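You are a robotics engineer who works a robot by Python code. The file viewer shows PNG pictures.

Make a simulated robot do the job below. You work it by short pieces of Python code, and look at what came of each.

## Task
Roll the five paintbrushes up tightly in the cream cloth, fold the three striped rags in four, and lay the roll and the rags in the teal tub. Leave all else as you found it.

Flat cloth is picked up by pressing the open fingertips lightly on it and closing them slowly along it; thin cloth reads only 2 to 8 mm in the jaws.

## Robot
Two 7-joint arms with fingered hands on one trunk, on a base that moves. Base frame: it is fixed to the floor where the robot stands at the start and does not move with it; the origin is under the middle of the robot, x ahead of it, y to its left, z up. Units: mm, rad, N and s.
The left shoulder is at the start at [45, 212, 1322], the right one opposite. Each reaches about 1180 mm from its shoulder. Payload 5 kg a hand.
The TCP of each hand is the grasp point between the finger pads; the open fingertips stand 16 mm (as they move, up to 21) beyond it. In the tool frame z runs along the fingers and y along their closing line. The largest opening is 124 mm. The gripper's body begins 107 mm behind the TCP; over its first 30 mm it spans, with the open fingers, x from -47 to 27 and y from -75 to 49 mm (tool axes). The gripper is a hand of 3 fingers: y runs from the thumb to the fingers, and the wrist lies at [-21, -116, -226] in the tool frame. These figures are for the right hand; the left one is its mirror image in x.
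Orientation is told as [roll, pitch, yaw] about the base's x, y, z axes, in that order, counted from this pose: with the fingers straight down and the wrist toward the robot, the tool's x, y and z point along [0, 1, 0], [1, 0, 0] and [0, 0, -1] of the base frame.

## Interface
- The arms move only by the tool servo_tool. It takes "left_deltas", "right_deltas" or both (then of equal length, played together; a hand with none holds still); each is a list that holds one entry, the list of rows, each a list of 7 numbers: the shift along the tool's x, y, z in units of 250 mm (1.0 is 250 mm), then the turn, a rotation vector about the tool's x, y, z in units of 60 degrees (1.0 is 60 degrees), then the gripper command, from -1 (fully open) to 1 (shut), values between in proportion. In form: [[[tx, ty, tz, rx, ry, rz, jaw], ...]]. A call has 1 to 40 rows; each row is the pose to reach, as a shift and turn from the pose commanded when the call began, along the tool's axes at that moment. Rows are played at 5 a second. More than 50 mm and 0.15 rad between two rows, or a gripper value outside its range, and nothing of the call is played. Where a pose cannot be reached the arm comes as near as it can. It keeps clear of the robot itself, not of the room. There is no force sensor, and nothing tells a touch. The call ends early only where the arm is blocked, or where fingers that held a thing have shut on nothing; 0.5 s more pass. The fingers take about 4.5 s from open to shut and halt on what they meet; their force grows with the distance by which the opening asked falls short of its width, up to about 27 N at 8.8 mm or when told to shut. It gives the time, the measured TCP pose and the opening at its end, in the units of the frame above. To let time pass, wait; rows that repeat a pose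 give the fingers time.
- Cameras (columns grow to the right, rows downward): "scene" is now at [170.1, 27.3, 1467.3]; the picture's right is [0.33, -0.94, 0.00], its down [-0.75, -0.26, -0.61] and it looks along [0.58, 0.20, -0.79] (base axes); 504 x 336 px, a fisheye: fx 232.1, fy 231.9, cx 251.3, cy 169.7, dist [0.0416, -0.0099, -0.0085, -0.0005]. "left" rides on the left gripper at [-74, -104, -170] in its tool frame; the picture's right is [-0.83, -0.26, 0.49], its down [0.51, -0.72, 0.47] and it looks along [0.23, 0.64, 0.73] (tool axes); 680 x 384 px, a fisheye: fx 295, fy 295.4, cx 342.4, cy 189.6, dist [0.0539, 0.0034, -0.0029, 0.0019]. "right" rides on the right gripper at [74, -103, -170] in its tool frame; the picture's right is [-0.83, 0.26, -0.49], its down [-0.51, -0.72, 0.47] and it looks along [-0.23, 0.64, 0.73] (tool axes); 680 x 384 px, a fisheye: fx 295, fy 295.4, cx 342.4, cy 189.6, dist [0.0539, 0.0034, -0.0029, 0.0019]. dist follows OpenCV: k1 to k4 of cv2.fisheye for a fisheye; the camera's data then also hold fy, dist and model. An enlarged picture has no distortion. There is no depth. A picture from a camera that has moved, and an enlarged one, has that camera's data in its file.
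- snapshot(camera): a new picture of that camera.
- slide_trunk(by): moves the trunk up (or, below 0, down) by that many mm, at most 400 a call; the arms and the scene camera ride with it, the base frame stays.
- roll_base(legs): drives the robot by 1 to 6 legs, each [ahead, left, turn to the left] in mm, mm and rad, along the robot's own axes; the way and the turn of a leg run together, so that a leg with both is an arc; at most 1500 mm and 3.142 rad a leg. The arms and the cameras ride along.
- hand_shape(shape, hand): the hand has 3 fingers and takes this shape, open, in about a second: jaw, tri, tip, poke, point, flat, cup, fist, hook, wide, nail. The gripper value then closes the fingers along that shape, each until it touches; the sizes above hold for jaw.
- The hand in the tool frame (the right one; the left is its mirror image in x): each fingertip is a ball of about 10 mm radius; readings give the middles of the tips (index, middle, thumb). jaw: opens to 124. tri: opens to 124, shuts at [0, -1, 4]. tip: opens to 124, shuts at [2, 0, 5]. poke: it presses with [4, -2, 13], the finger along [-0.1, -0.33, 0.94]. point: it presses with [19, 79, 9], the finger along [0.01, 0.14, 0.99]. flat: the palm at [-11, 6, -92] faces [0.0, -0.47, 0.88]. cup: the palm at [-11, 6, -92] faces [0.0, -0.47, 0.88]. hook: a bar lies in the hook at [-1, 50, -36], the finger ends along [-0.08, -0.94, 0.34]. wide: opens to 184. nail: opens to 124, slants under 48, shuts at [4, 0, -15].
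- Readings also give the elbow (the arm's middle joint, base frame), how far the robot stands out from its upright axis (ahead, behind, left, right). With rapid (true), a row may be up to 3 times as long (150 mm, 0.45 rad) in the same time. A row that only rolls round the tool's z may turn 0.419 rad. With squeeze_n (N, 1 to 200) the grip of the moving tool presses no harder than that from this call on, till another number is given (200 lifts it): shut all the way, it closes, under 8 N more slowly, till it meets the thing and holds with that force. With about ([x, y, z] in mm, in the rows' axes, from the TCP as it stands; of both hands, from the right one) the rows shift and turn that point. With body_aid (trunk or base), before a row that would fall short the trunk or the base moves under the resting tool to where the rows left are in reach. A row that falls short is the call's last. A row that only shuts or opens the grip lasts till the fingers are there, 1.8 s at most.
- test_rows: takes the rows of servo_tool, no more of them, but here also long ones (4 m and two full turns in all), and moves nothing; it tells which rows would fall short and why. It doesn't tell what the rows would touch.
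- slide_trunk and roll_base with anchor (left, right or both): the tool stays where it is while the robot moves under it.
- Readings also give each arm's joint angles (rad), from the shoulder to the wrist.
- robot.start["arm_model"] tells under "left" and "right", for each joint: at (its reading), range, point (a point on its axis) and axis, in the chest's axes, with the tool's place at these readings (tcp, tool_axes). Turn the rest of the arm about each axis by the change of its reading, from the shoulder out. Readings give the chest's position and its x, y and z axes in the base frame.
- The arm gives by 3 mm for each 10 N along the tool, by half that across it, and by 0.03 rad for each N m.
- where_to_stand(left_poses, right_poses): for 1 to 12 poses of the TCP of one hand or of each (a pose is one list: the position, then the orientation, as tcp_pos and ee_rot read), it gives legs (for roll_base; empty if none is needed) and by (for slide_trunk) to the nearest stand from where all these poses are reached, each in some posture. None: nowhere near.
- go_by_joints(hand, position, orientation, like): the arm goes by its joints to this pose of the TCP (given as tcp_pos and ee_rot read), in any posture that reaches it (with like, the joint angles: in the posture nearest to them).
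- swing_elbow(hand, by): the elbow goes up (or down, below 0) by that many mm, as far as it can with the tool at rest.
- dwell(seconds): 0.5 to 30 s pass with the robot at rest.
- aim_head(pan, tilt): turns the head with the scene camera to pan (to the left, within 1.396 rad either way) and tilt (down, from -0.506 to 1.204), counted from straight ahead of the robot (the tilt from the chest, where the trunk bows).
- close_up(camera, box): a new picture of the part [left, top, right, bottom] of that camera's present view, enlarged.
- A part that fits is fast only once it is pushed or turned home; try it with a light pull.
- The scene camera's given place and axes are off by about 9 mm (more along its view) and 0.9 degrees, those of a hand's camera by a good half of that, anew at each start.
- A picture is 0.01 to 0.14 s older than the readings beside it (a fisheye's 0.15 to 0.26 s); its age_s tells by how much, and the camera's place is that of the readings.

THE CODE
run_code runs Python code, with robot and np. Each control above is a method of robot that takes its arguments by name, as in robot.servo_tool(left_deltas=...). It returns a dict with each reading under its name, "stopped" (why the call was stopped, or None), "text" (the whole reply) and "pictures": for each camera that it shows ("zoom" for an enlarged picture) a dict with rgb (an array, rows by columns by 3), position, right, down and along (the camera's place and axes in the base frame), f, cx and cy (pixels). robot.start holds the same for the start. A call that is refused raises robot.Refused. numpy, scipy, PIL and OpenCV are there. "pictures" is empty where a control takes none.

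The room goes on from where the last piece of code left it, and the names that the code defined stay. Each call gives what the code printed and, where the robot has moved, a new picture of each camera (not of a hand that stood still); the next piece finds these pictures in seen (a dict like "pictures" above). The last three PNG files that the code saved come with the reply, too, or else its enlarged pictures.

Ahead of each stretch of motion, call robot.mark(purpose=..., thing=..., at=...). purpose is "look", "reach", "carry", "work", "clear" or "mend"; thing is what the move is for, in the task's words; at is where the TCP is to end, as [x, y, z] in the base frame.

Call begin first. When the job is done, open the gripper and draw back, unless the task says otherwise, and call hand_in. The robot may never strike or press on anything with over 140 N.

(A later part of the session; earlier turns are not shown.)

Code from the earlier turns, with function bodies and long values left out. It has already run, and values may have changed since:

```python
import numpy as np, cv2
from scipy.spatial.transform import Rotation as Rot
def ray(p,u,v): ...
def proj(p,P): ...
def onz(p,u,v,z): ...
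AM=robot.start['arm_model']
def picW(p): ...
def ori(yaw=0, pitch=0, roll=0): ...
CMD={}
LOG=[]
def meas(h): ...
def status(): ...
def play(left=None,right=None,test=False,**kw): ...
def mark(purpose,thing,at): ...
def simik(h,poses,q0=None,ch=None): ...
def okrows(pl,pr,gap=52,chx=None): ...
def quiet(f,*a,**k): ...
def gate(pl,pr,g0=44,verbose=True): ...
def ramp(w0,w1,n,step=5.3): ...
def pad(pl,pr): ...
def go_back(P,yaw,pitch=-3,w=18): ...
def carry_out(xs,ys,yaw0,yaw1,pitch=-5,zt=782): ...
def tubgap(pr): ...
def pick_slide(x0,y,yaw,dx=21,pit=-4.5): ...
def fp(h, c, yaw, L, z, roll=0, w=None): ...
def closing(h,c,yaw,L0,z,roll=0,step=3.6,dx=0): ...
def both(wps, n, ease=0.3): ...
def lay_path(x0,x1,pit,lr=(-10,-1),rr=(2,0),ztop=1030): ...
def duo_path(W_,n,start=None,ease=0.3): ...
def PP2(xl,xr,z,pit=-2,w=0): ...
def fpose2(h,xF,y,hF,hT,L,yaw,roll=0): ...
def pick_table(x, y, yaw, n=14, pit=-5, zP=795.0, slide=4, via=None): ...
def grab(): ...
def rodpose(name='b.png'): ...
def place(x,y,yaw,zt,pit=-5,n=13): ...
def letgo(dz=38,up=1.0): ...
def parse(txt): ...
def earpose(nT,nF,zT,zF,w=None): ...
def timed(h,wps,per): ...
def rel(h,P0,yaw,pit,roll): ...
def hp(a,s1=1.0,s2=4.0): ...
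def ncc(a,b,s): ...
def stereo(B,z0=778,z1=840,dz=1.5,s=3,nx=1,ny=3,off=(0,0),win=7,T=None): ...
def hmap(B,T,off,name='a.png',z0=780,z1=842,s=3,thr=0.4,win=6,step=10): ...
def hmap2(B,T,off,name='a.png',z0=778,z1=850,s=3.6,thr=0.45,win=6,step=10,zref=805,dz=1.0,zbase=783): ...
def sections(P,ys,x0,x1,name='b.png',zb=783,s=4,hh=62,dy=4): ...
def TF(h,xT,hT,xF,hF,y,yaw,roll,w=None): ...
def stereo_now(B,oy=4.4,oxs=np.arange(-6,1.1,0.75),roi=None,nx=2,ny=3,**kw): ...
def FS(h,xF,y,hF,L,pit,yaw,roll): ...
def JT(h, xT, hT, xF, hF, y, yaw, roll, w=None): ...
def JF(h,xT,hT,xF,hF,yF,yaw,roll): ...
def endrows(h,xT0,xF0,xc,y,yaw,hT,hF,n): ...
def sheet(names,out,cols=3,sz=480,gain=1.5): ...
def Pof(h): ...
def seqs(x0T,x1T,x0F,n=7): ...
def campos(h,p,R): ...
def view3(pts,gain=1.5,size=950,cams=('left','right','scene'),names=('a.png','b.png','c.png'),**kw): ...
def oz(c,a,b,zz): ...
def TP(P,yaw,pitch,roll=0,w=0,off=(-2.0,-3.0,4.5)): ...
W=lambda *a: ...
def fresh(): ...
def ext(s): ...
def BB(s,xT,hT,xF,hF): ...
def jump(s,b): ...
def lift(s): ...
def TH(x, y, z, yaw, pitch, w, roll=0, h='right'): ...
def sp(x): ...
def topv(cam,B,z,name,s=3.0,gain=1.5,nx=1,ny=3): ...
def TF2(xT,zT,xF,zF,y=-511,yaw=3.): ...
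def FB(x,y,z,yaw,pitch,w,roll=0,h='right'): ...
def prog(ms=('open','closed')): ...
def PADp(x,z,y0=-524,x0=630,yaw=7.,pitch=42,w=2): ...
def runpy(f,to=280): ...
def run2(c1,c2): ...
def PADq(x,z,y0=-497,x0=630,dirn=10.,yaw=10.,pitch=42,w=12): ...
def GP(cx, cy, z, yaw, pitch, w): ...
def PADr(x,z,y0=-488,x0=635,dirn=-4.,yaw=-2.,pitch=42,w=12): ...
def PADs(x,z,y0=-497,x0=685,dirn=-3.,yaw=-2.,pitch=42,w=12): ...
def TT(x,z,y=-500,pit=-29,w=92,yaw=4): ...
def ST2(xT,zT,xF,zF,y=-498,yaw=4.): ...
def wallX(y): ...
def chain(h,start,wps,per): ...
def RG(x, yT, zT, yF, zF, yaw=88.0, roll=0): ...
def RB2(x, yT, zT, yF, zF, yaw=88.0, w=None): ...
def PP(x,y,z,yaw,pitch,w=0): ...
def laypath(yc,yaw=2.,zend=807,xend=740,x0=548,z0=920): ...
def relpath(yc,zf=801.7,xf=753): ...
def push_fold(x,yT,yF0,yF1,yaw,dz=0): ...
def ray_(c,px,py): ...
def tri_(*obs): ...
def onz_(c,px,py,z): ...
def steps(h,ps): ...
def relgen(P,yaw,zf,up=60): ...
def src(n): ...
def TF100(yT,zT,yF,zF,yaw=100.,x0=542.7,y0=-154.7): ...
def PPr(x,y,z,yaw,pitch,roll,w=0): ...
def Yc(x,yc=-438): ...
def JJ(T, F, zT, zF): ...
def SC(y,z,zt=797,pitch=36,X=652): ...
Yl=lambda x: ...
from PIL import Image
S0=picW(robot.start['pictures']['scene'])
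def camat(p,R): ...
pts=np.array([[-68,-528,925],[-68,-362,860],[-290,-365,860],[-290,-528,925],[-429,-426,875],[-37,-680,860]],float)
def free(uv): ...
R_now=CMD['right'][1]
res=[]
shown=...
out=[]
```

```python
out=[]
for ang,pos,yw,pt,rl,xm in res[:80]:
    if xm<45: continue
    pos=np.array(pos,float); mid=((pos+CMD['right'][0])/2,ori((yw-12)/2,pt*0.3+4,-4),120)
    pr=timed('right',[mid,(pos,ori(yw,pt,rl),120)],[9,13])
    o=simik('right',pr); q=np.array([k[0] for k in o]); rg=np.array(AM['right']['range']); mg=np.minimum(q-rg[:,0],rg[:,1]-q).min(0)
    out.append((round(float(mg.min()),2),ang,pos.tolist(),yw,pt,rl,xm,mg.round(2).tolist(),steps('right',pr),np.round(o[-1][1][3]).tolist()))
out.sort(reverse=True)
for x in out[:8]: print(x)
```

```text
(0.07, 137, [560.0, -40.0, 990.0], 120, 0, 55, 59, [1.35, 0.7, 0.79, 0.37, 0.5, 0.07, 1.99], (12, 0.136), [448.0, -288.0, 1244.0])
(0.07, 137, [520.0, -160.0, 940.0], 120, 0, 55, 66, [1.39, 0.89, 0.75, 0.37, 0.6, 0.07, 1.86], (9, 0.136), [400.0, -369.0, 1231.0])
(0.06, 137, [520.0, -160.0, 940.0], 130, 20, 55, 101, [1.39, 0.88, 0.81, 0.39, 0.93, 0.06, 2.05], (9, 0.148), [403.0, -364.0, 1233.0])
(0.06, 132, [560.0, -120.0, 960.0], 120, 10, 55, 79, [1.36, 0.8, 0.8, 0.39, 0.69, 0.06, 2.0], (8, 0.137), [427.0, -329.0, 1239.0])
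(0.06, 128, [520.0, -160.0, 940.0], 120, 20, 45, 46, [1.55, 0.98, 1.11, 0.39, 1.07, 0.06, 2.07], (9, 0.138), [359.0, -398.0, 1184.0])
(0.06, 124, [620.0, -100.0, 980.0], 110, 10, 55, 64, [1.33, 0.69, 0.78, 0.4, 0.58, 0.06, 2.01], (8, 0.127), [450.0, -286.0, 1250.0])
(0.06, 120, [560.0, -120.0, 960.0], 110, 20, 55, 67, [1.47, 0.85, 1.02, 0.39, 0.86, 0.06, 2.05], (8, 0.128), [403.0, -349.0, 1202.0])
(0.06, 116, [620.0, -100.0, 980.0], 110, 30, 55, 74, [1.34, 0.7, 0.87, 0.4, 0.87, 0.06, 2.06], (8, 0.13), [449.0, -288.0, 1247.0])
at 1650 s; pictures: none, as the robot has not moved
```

```python
print(str(LOG[-1])[600:1400])
rl_=robot.snapshot(camera='left'); PL=picW(rl_['pictures']['left']); pL,RL=meas('left')[:2]
Image.fromarray(rl_['pictures']['left']['rgb']).resize((1360,768)).save('a.png')
def camL(p,R):
    q=dict(PL); D=R@RL.T; q['position']=p+D@(PL['position']-pL)
    for k in ('right','down','along'): q[k]=D@PL[k]
    return q
def freeL(uv): return free(np.c_[680-uv[:,0],uv[:,1]])
print(np.round(PL['position']),np.round(proj(PL,pts)).tolist())
res=[]
for pos in ((614,425,953),(600,400,1000)):
  for yw in range(-130,-29,10):
    for pt in (-40,-30,-20,-10,0,10):
      for rl in (-60,-45,-30,-15,0,15):
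        R=ori(yw,pt,rl); c=camL(np.array(pos,float),R); uv=proj(c,pts)
        if freeL(uv): res.append((round(np.degrees(Rot.from_matrix(CMD['left'][1].T@R).magnitude())),pos,yw,pt,rl,int(uv[:,0].max()),int(uv[:,1].min()),np.round(c['position']).tolist()))
res.sort(); print(len(res))
for x in res[:10]:
    pl=timed('left',[(np.array(x[1],float),ori(*x[2:5]),120)],[max(8,int(x[0]/7.5)+1)])
    ok,txt=quiet(okrows,pl,None); print(x,ok,txt.strip()[:75])
```

```text
joints allow a turn about the tool's z of: [1.92, -4.014]
trunk travel left (down, up): [-528.0, 35.0]
robot x, y, heading: [604.5, -388.8, 1.668]
stands out: [740.0, 260.0, 770.0, 680.0]
chest position: [604.8, -376.3, 1350.7]
chest axes: [[-0.0941, 0.9635, -0.2508], [-0.9953, -0.0971, 0.0002], [-0.0242, 0.2497, 0.968]]
head pan, tilt: [-0.199, 0.681]
[ 487.  425. 1122.] [[2944.0, -1202.0], [3094.0, -874.0], [3190.0, -584.0], [3078.0, -916.0], [3200.0, -545.0], [2888.0, -1304.0]]
214
(46, (600, 400, 1000), -70, 0, -30, 627, 33, [584.0, 504.0, 1184.0]) True left err 0.0 margin [1.02, 1.02, 0.51, 0.43, 0.45, 0.91, 2.13] elbowY 739.0
(46, (614, 425, 953), -70, 0, -30, 631, 19, [598.0, 529.0, 1137.0]) True left err 0.0 margin [1.04, 1.02, 0.5, 0.44, 0.39, 0.91, 2.01] elbowY 730.0 
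(49, (600, 400, 1000), -70, -10, -30, 624, 62, [573.0, 533.0, 1163.0]) True left err 0.1 margin [1.03, 1.01, 0.5, 0.43, 0.26, 0.93, 1.91] elbowY 745.0 
(49, (614, 425, 953), -70, -10, -30, 626, 49, [587.0, 558.0, 1116.0]) True left err 0.1 margin [1.04, 1.02, 0.5, 0.44, 0.2, 0.92, 1.79] elbowY 735.0 w
(50, (600, 400, 1000), -60, 10, -45, 625, 88, [622.0, 496.0, 1188.0]) True left err 0.0 margin [1.02, 1.03, 0.51, 0.44, 0.37, 0.83, 2.41] elbowY 727.0
(50, (614, 425, 953), -60, 10, -45, 633, 79, [636.0, 521.0, 1141.0]) True left err 0.1 margin [1.03, 1.03, 0.5, 0.45, 0.32, 0.82, 2.29] elbowY 716.0 
(51, (600, 400, 1000), -60, 0, -45, 622, 111, [606.0, 523.0, 1172.0]) True left err 0.1 margin [1.03, 1.02, 0.51, 0.44, 0.23, 0.86, 2.2] elbowY 735.0 
(51, (614, 425, 953), -60, 0, -45, 629, 101, [620.0, 548.0, 1125.0]) True left err 0.1 margin [1.04, 1.02, 0.5, 0.45, 0.17, 0.84, 2.08] elbowY 723.0 
(53, (600, 400, 1000), -70, -20, -30, 624, 91, [564.0, 557.0, 1137.0]) True left err 0.1 margin [1.04, 1.0, 0.5, 0.43, 0.06, 0.92, 1.68] elbowY 748.0 w
(53, (614, 425, 953), -70, -20, -30, 624, 78, [578.0, 582.0, 1090.0]) True left err 0.2 margin [1.05, 1.01, 0.49, 0.44, 0.09, 0.86, 1.63] elbowY 741.0
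at 1650 s; pictures: a.png
```

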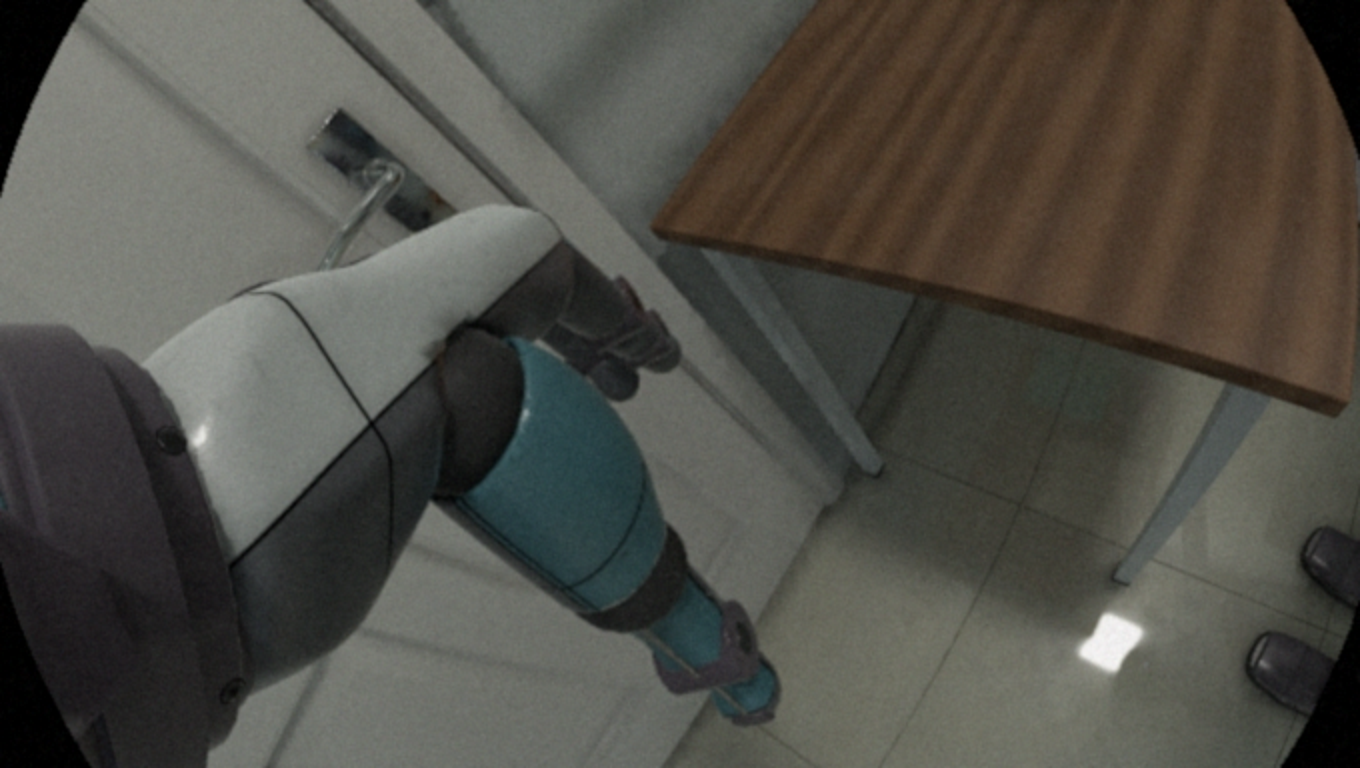

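```python
tgt=(np.array([645.,340,1005]),ori(-72,0,-30),120)
pl=timed('left',[tgt],[9]); print(steps('left',pl), np.round(proj(camL(*tgt[:2]),pts)).tolist())
if gate(pl,[tuple(CMD['right'])]):
    mark('look','green box on the cabinet, near which the elbow passed',tgt[0]); play(pl,None); status()
    view3([(-30,-690,860),(-30,-300,840),(-500,-330,860),(-300,-600,960)],1.5,cams=('left',))
    view3([(570,-340,790),(860,-340,790),(570,-680,850),(860,-680,850)],1.5,cams=('left',),names=('b.png',))
```

```text
(12, 0.092) [[555.0, 39.0], [572.0, 77.0], [617.0, 87.0], [600.0, 50.0], [633.0, 81.0], [525.0, 38.0]]
left err 0.0 margin [1.02, 1.04, 0.51, 0.43, 0.42, 0.92, 2.17] elbowY 701.0 wristY 491.0 max dw 0.4
right err 0.0 margin [1.7, 1.4, 1.49, 0.39, 2.07, 0.57, 1.94] elbowY -525.0 wristY -217.0 max dw 0.0
camgap 562 | hgap 460 arm 638 cab 422 -> True
left W [ 645.4  341.5 1004.5] ypr [-72.2  -0.2 -30.3] w 116.2 | cmd-meas [-0.4 -1.5  0.5] [ 0.3 -0.2  0.2] elbow [ 374.  702. 1337.] q [1.85, 1.19, -1.94, 1.62, 2.44, -1.1, -0.84]
right W [ 621.5 -217.7 1043.4] ypr [-12.2   2.1  -0. ] w 116.5 | cmd-meas [-0.8 -0.7  0.6] [-0.  -0.1  0.2] elbow [ 201. -525. 1208.] q [1.28, 0.99, -1.07, 2.13, 0.8, -1.44, 1.06]
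t 1651.9 stopped None trunk [-528.0, 35.0]
at 1652 s; pictures: scene, left, a.png, b.png
```

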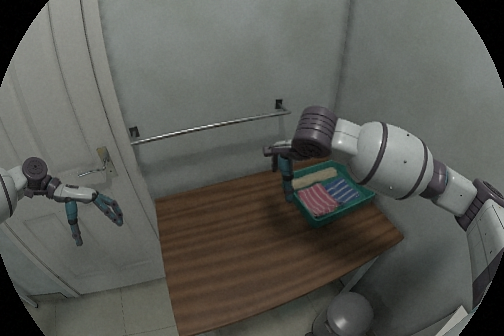

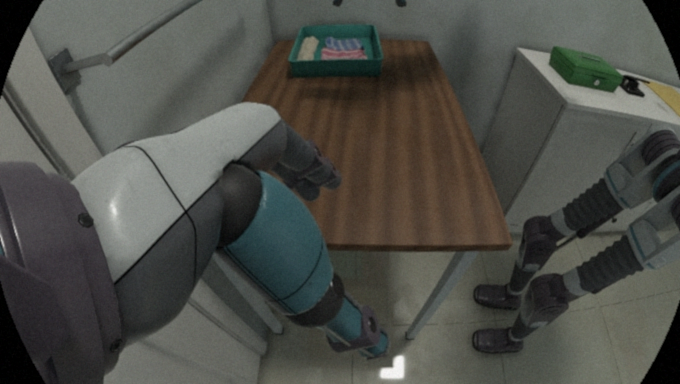

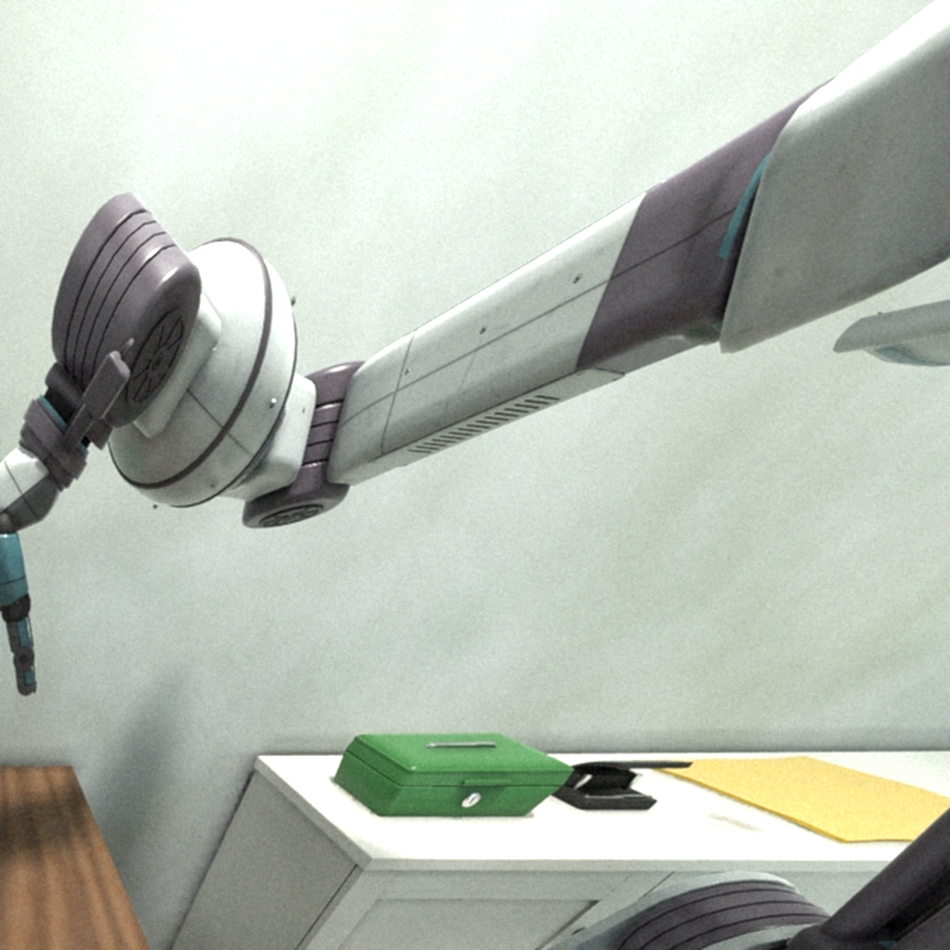

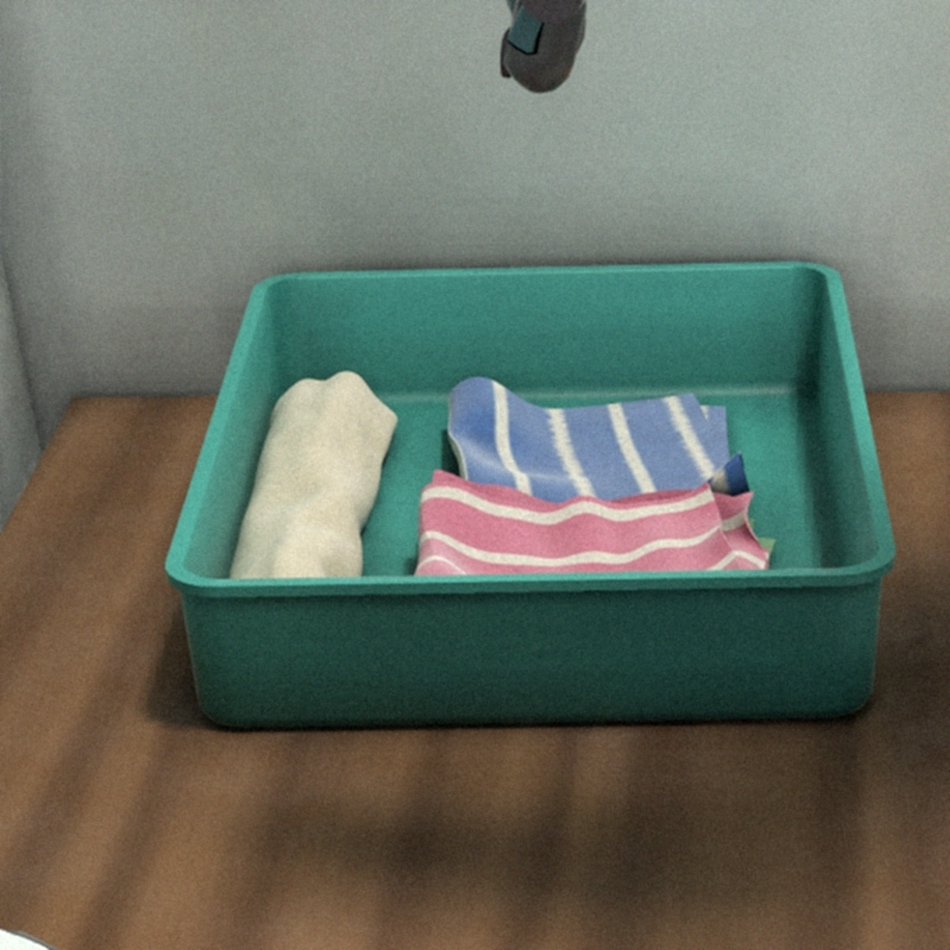

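```python
view3([(-30,-690,860),(-30,-300,840),(-500,-330,860),(-300,-600,960)],1.0,cams=('left',))
obs={'box base front-right':((527,815),(1285,383)),'box base rear-left':((333,778),(1148,305)),'box top rear-left':((357,736),(1160,281)),'box top rear-right':((503,734),(1266,296)),'punch front-right':((655,806),(1358,388)),'sheet front-left':((838,841),(1438,448)),'sheet rear-left':((652,768),(1362,331))}
for k,(a,b) in obs.items():
    p,d=ray_('left',*a); d2=ray(S0,b[0]/3,b[1]/3); p2=S0['position']; n=np.cross(d,d2); n/=np.linalg.norm(n)
    zz=925 if 'top' in k else 860
    print(k,'now',onz_('left',*a,zz)[:2],'start',np.round(onz(S0,b[0]/3,b[1]/3,zz)[:2]),'ray gap',round(abs((p2-p)@n),1))
print('cabinet corners now',onz_('left',260,756,860),onz_('left',372,860,860))
# tub corner seen at the start
print('tub start (near-left foot)',np.round(onz(S0,754/3,364/3,781)))
view3([(570,-340,790),(860,-340,790),(570,-680,850),(860,-680,850)],1.5,cams=('left',),names=('b.png',))
print('tub now',onz_('left',868,712,781),onz_('left',208,725,781))
```

```text
box base front-right now [-244.8 -321.4] start [-285. -369.] ray gap 12.0
box base rear-left now [ -31.5 -458.8] start [ -68. -530.] ray gap 18.5
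box top rear-left now [ -27. -455.] start [ -56. -507.] ray gap 10.2
box top rear-right now [-262.5 -469.3] start [-291. -525.] ray gap 21.2
punch front-right now [-462.4 -358.9] start [-487. -392.] ray gap 13.6
sheet front-left now [-601.6 -250.2] start [-642. -267.] ray gap 4.5
sheet rear-left now [-604.  -517.7] start [-641. -591.] ray gap 37.2
cabinet corners now [  47.6 -561.6  860. ] [  62.7 -177.1  860. ]
tub start (near-left foot) [ 593. -388.  781.]
tub now [ 563.3 -379.8  781. ] [ 828.4 -360.8  781. ]
at 1652 s; pictures: a.png, b.png
```

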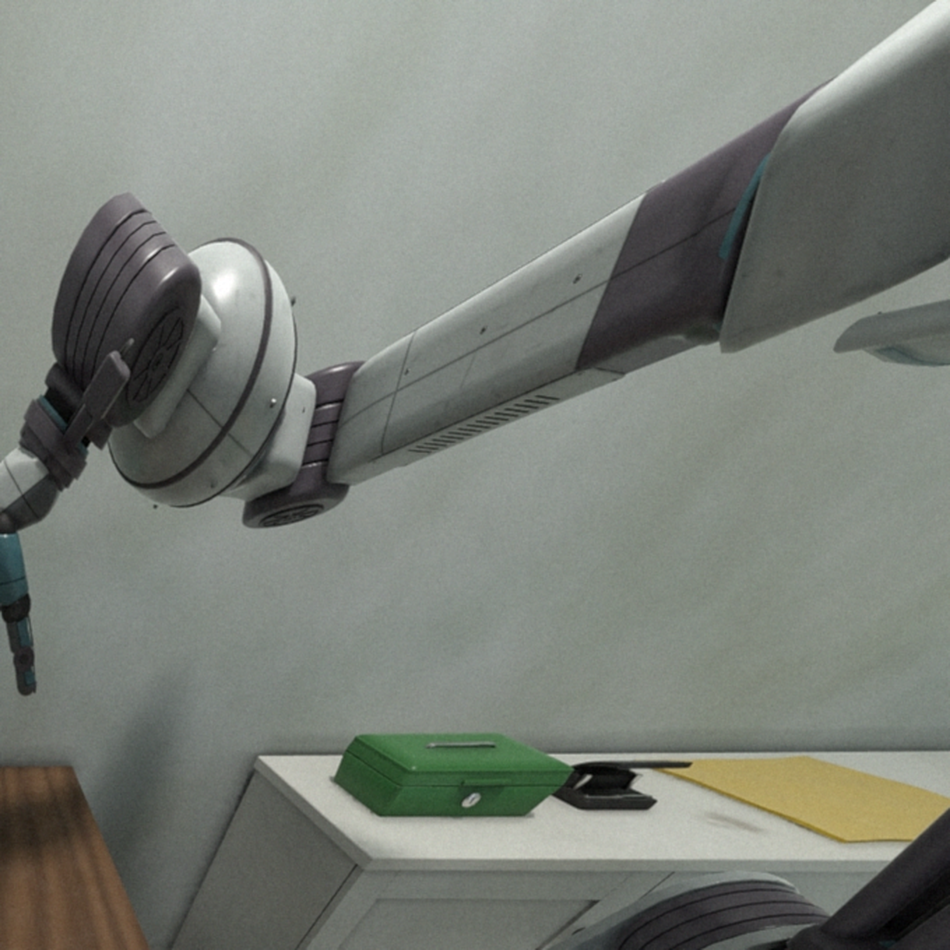

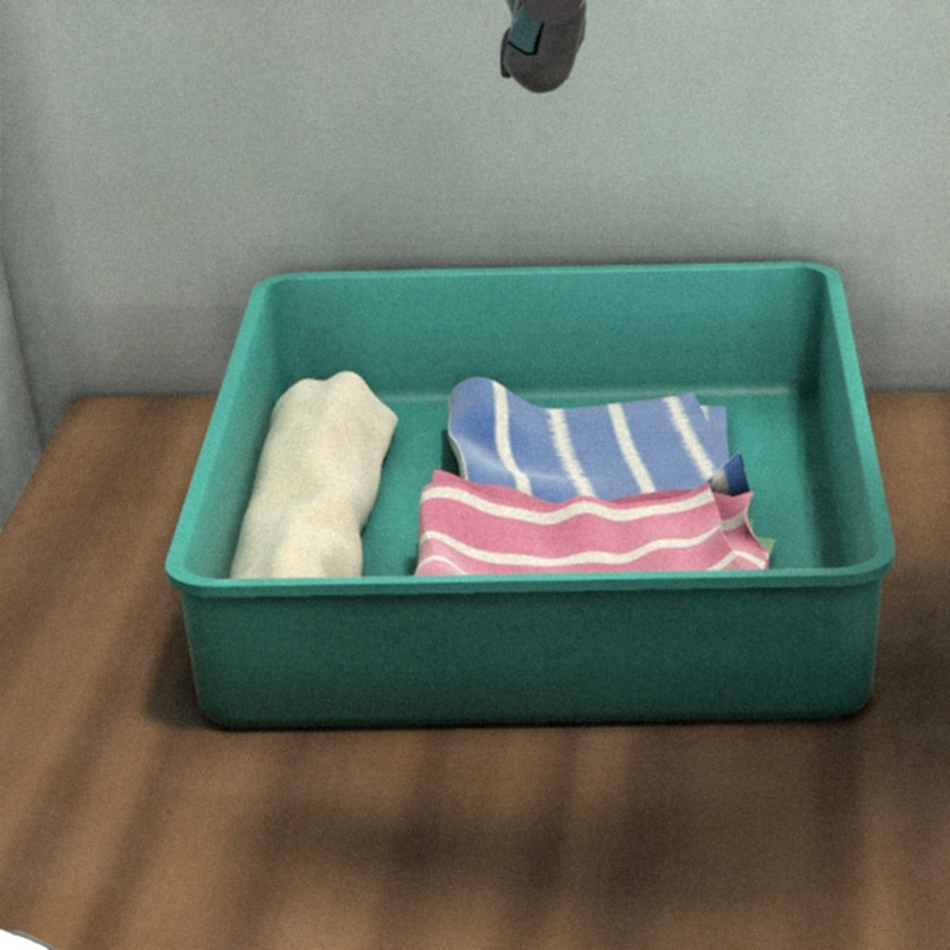

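```python
for n,(a,b) in {'table front-left':(931,757),'table front-right':(884,252),'front edge mid':(898,366),'tub foot':(753,365)}.items(): print('start',n,np.round(onz(S0,a/3,b/3,781)[:2]))
Ln=picW(robot.snapshot(camera='left')['pictures']['left'])
for n,(a,b) in {'table front-left':(511,245),'table front-right':(429,41),'front edge mid':(446,76),'tub foot':(379,76)}.items(): print('now',n,np.round(onz(Ln,a,b,781)[:2]))
z=robot.start['pictures']['scene']['rgb'][75:135,225:315]; Image.fromarray(np.clip(z*1.5,0,255).astype(np.uint8)).resize((1080,720),Image.LANCZOS).save('a.png')
view3([(770,-350,790),(860,-350,830),(770,-660,790),(860,-660,830)],1.5,cams=('scene',),names=('b.png',))
```

```text
start table front-left [373. 197.]
start table front-right [ 370. -737.]
start front edge mid [ 373. -401.]
start tub foot [ 594. -385.]
now table front-left [358. 200.]
now table front-right [ 345. -731.]
now front edge mid [ 351. -409.]
now tub foot [ 567. -378.]
at 1652 s; pictures: a.png, b.png
```

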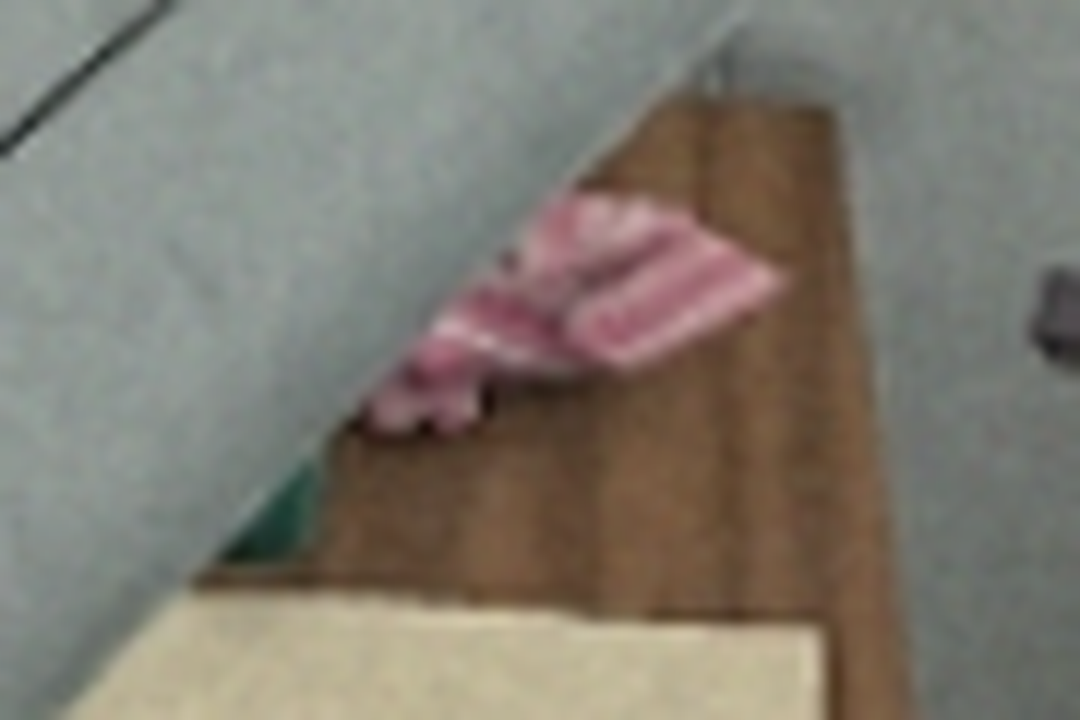

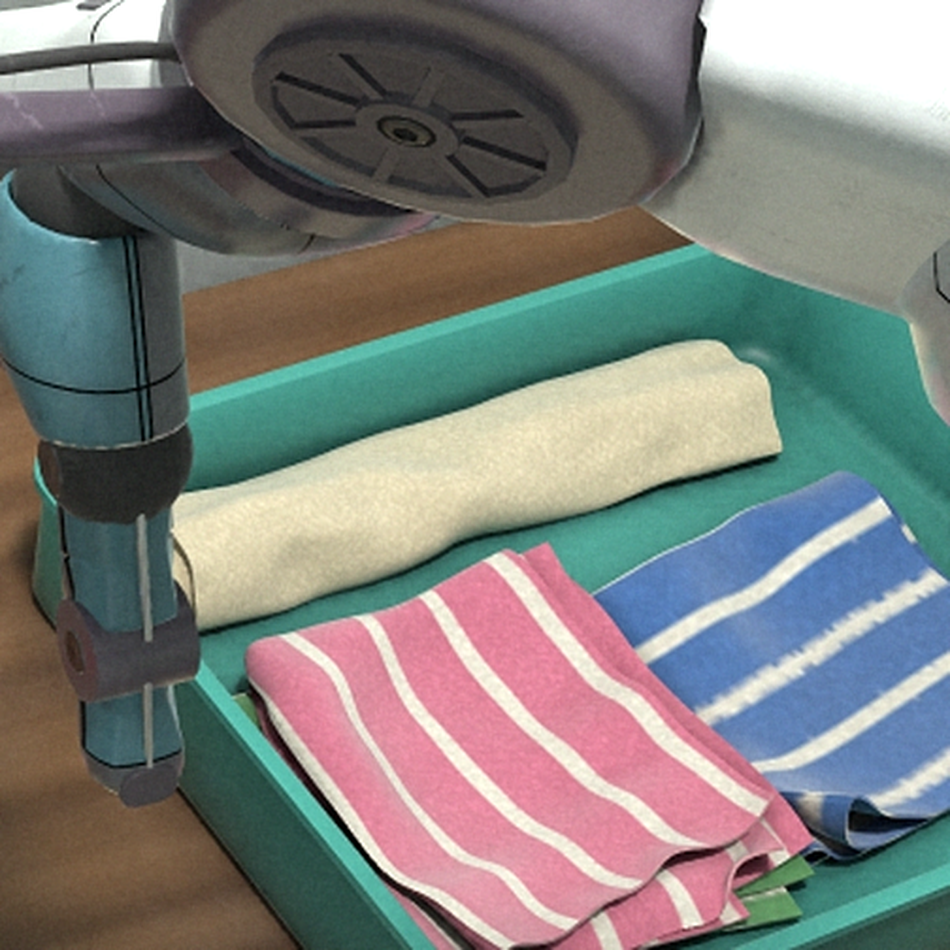

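Request:
hand_in()

```text
Handed in.
```

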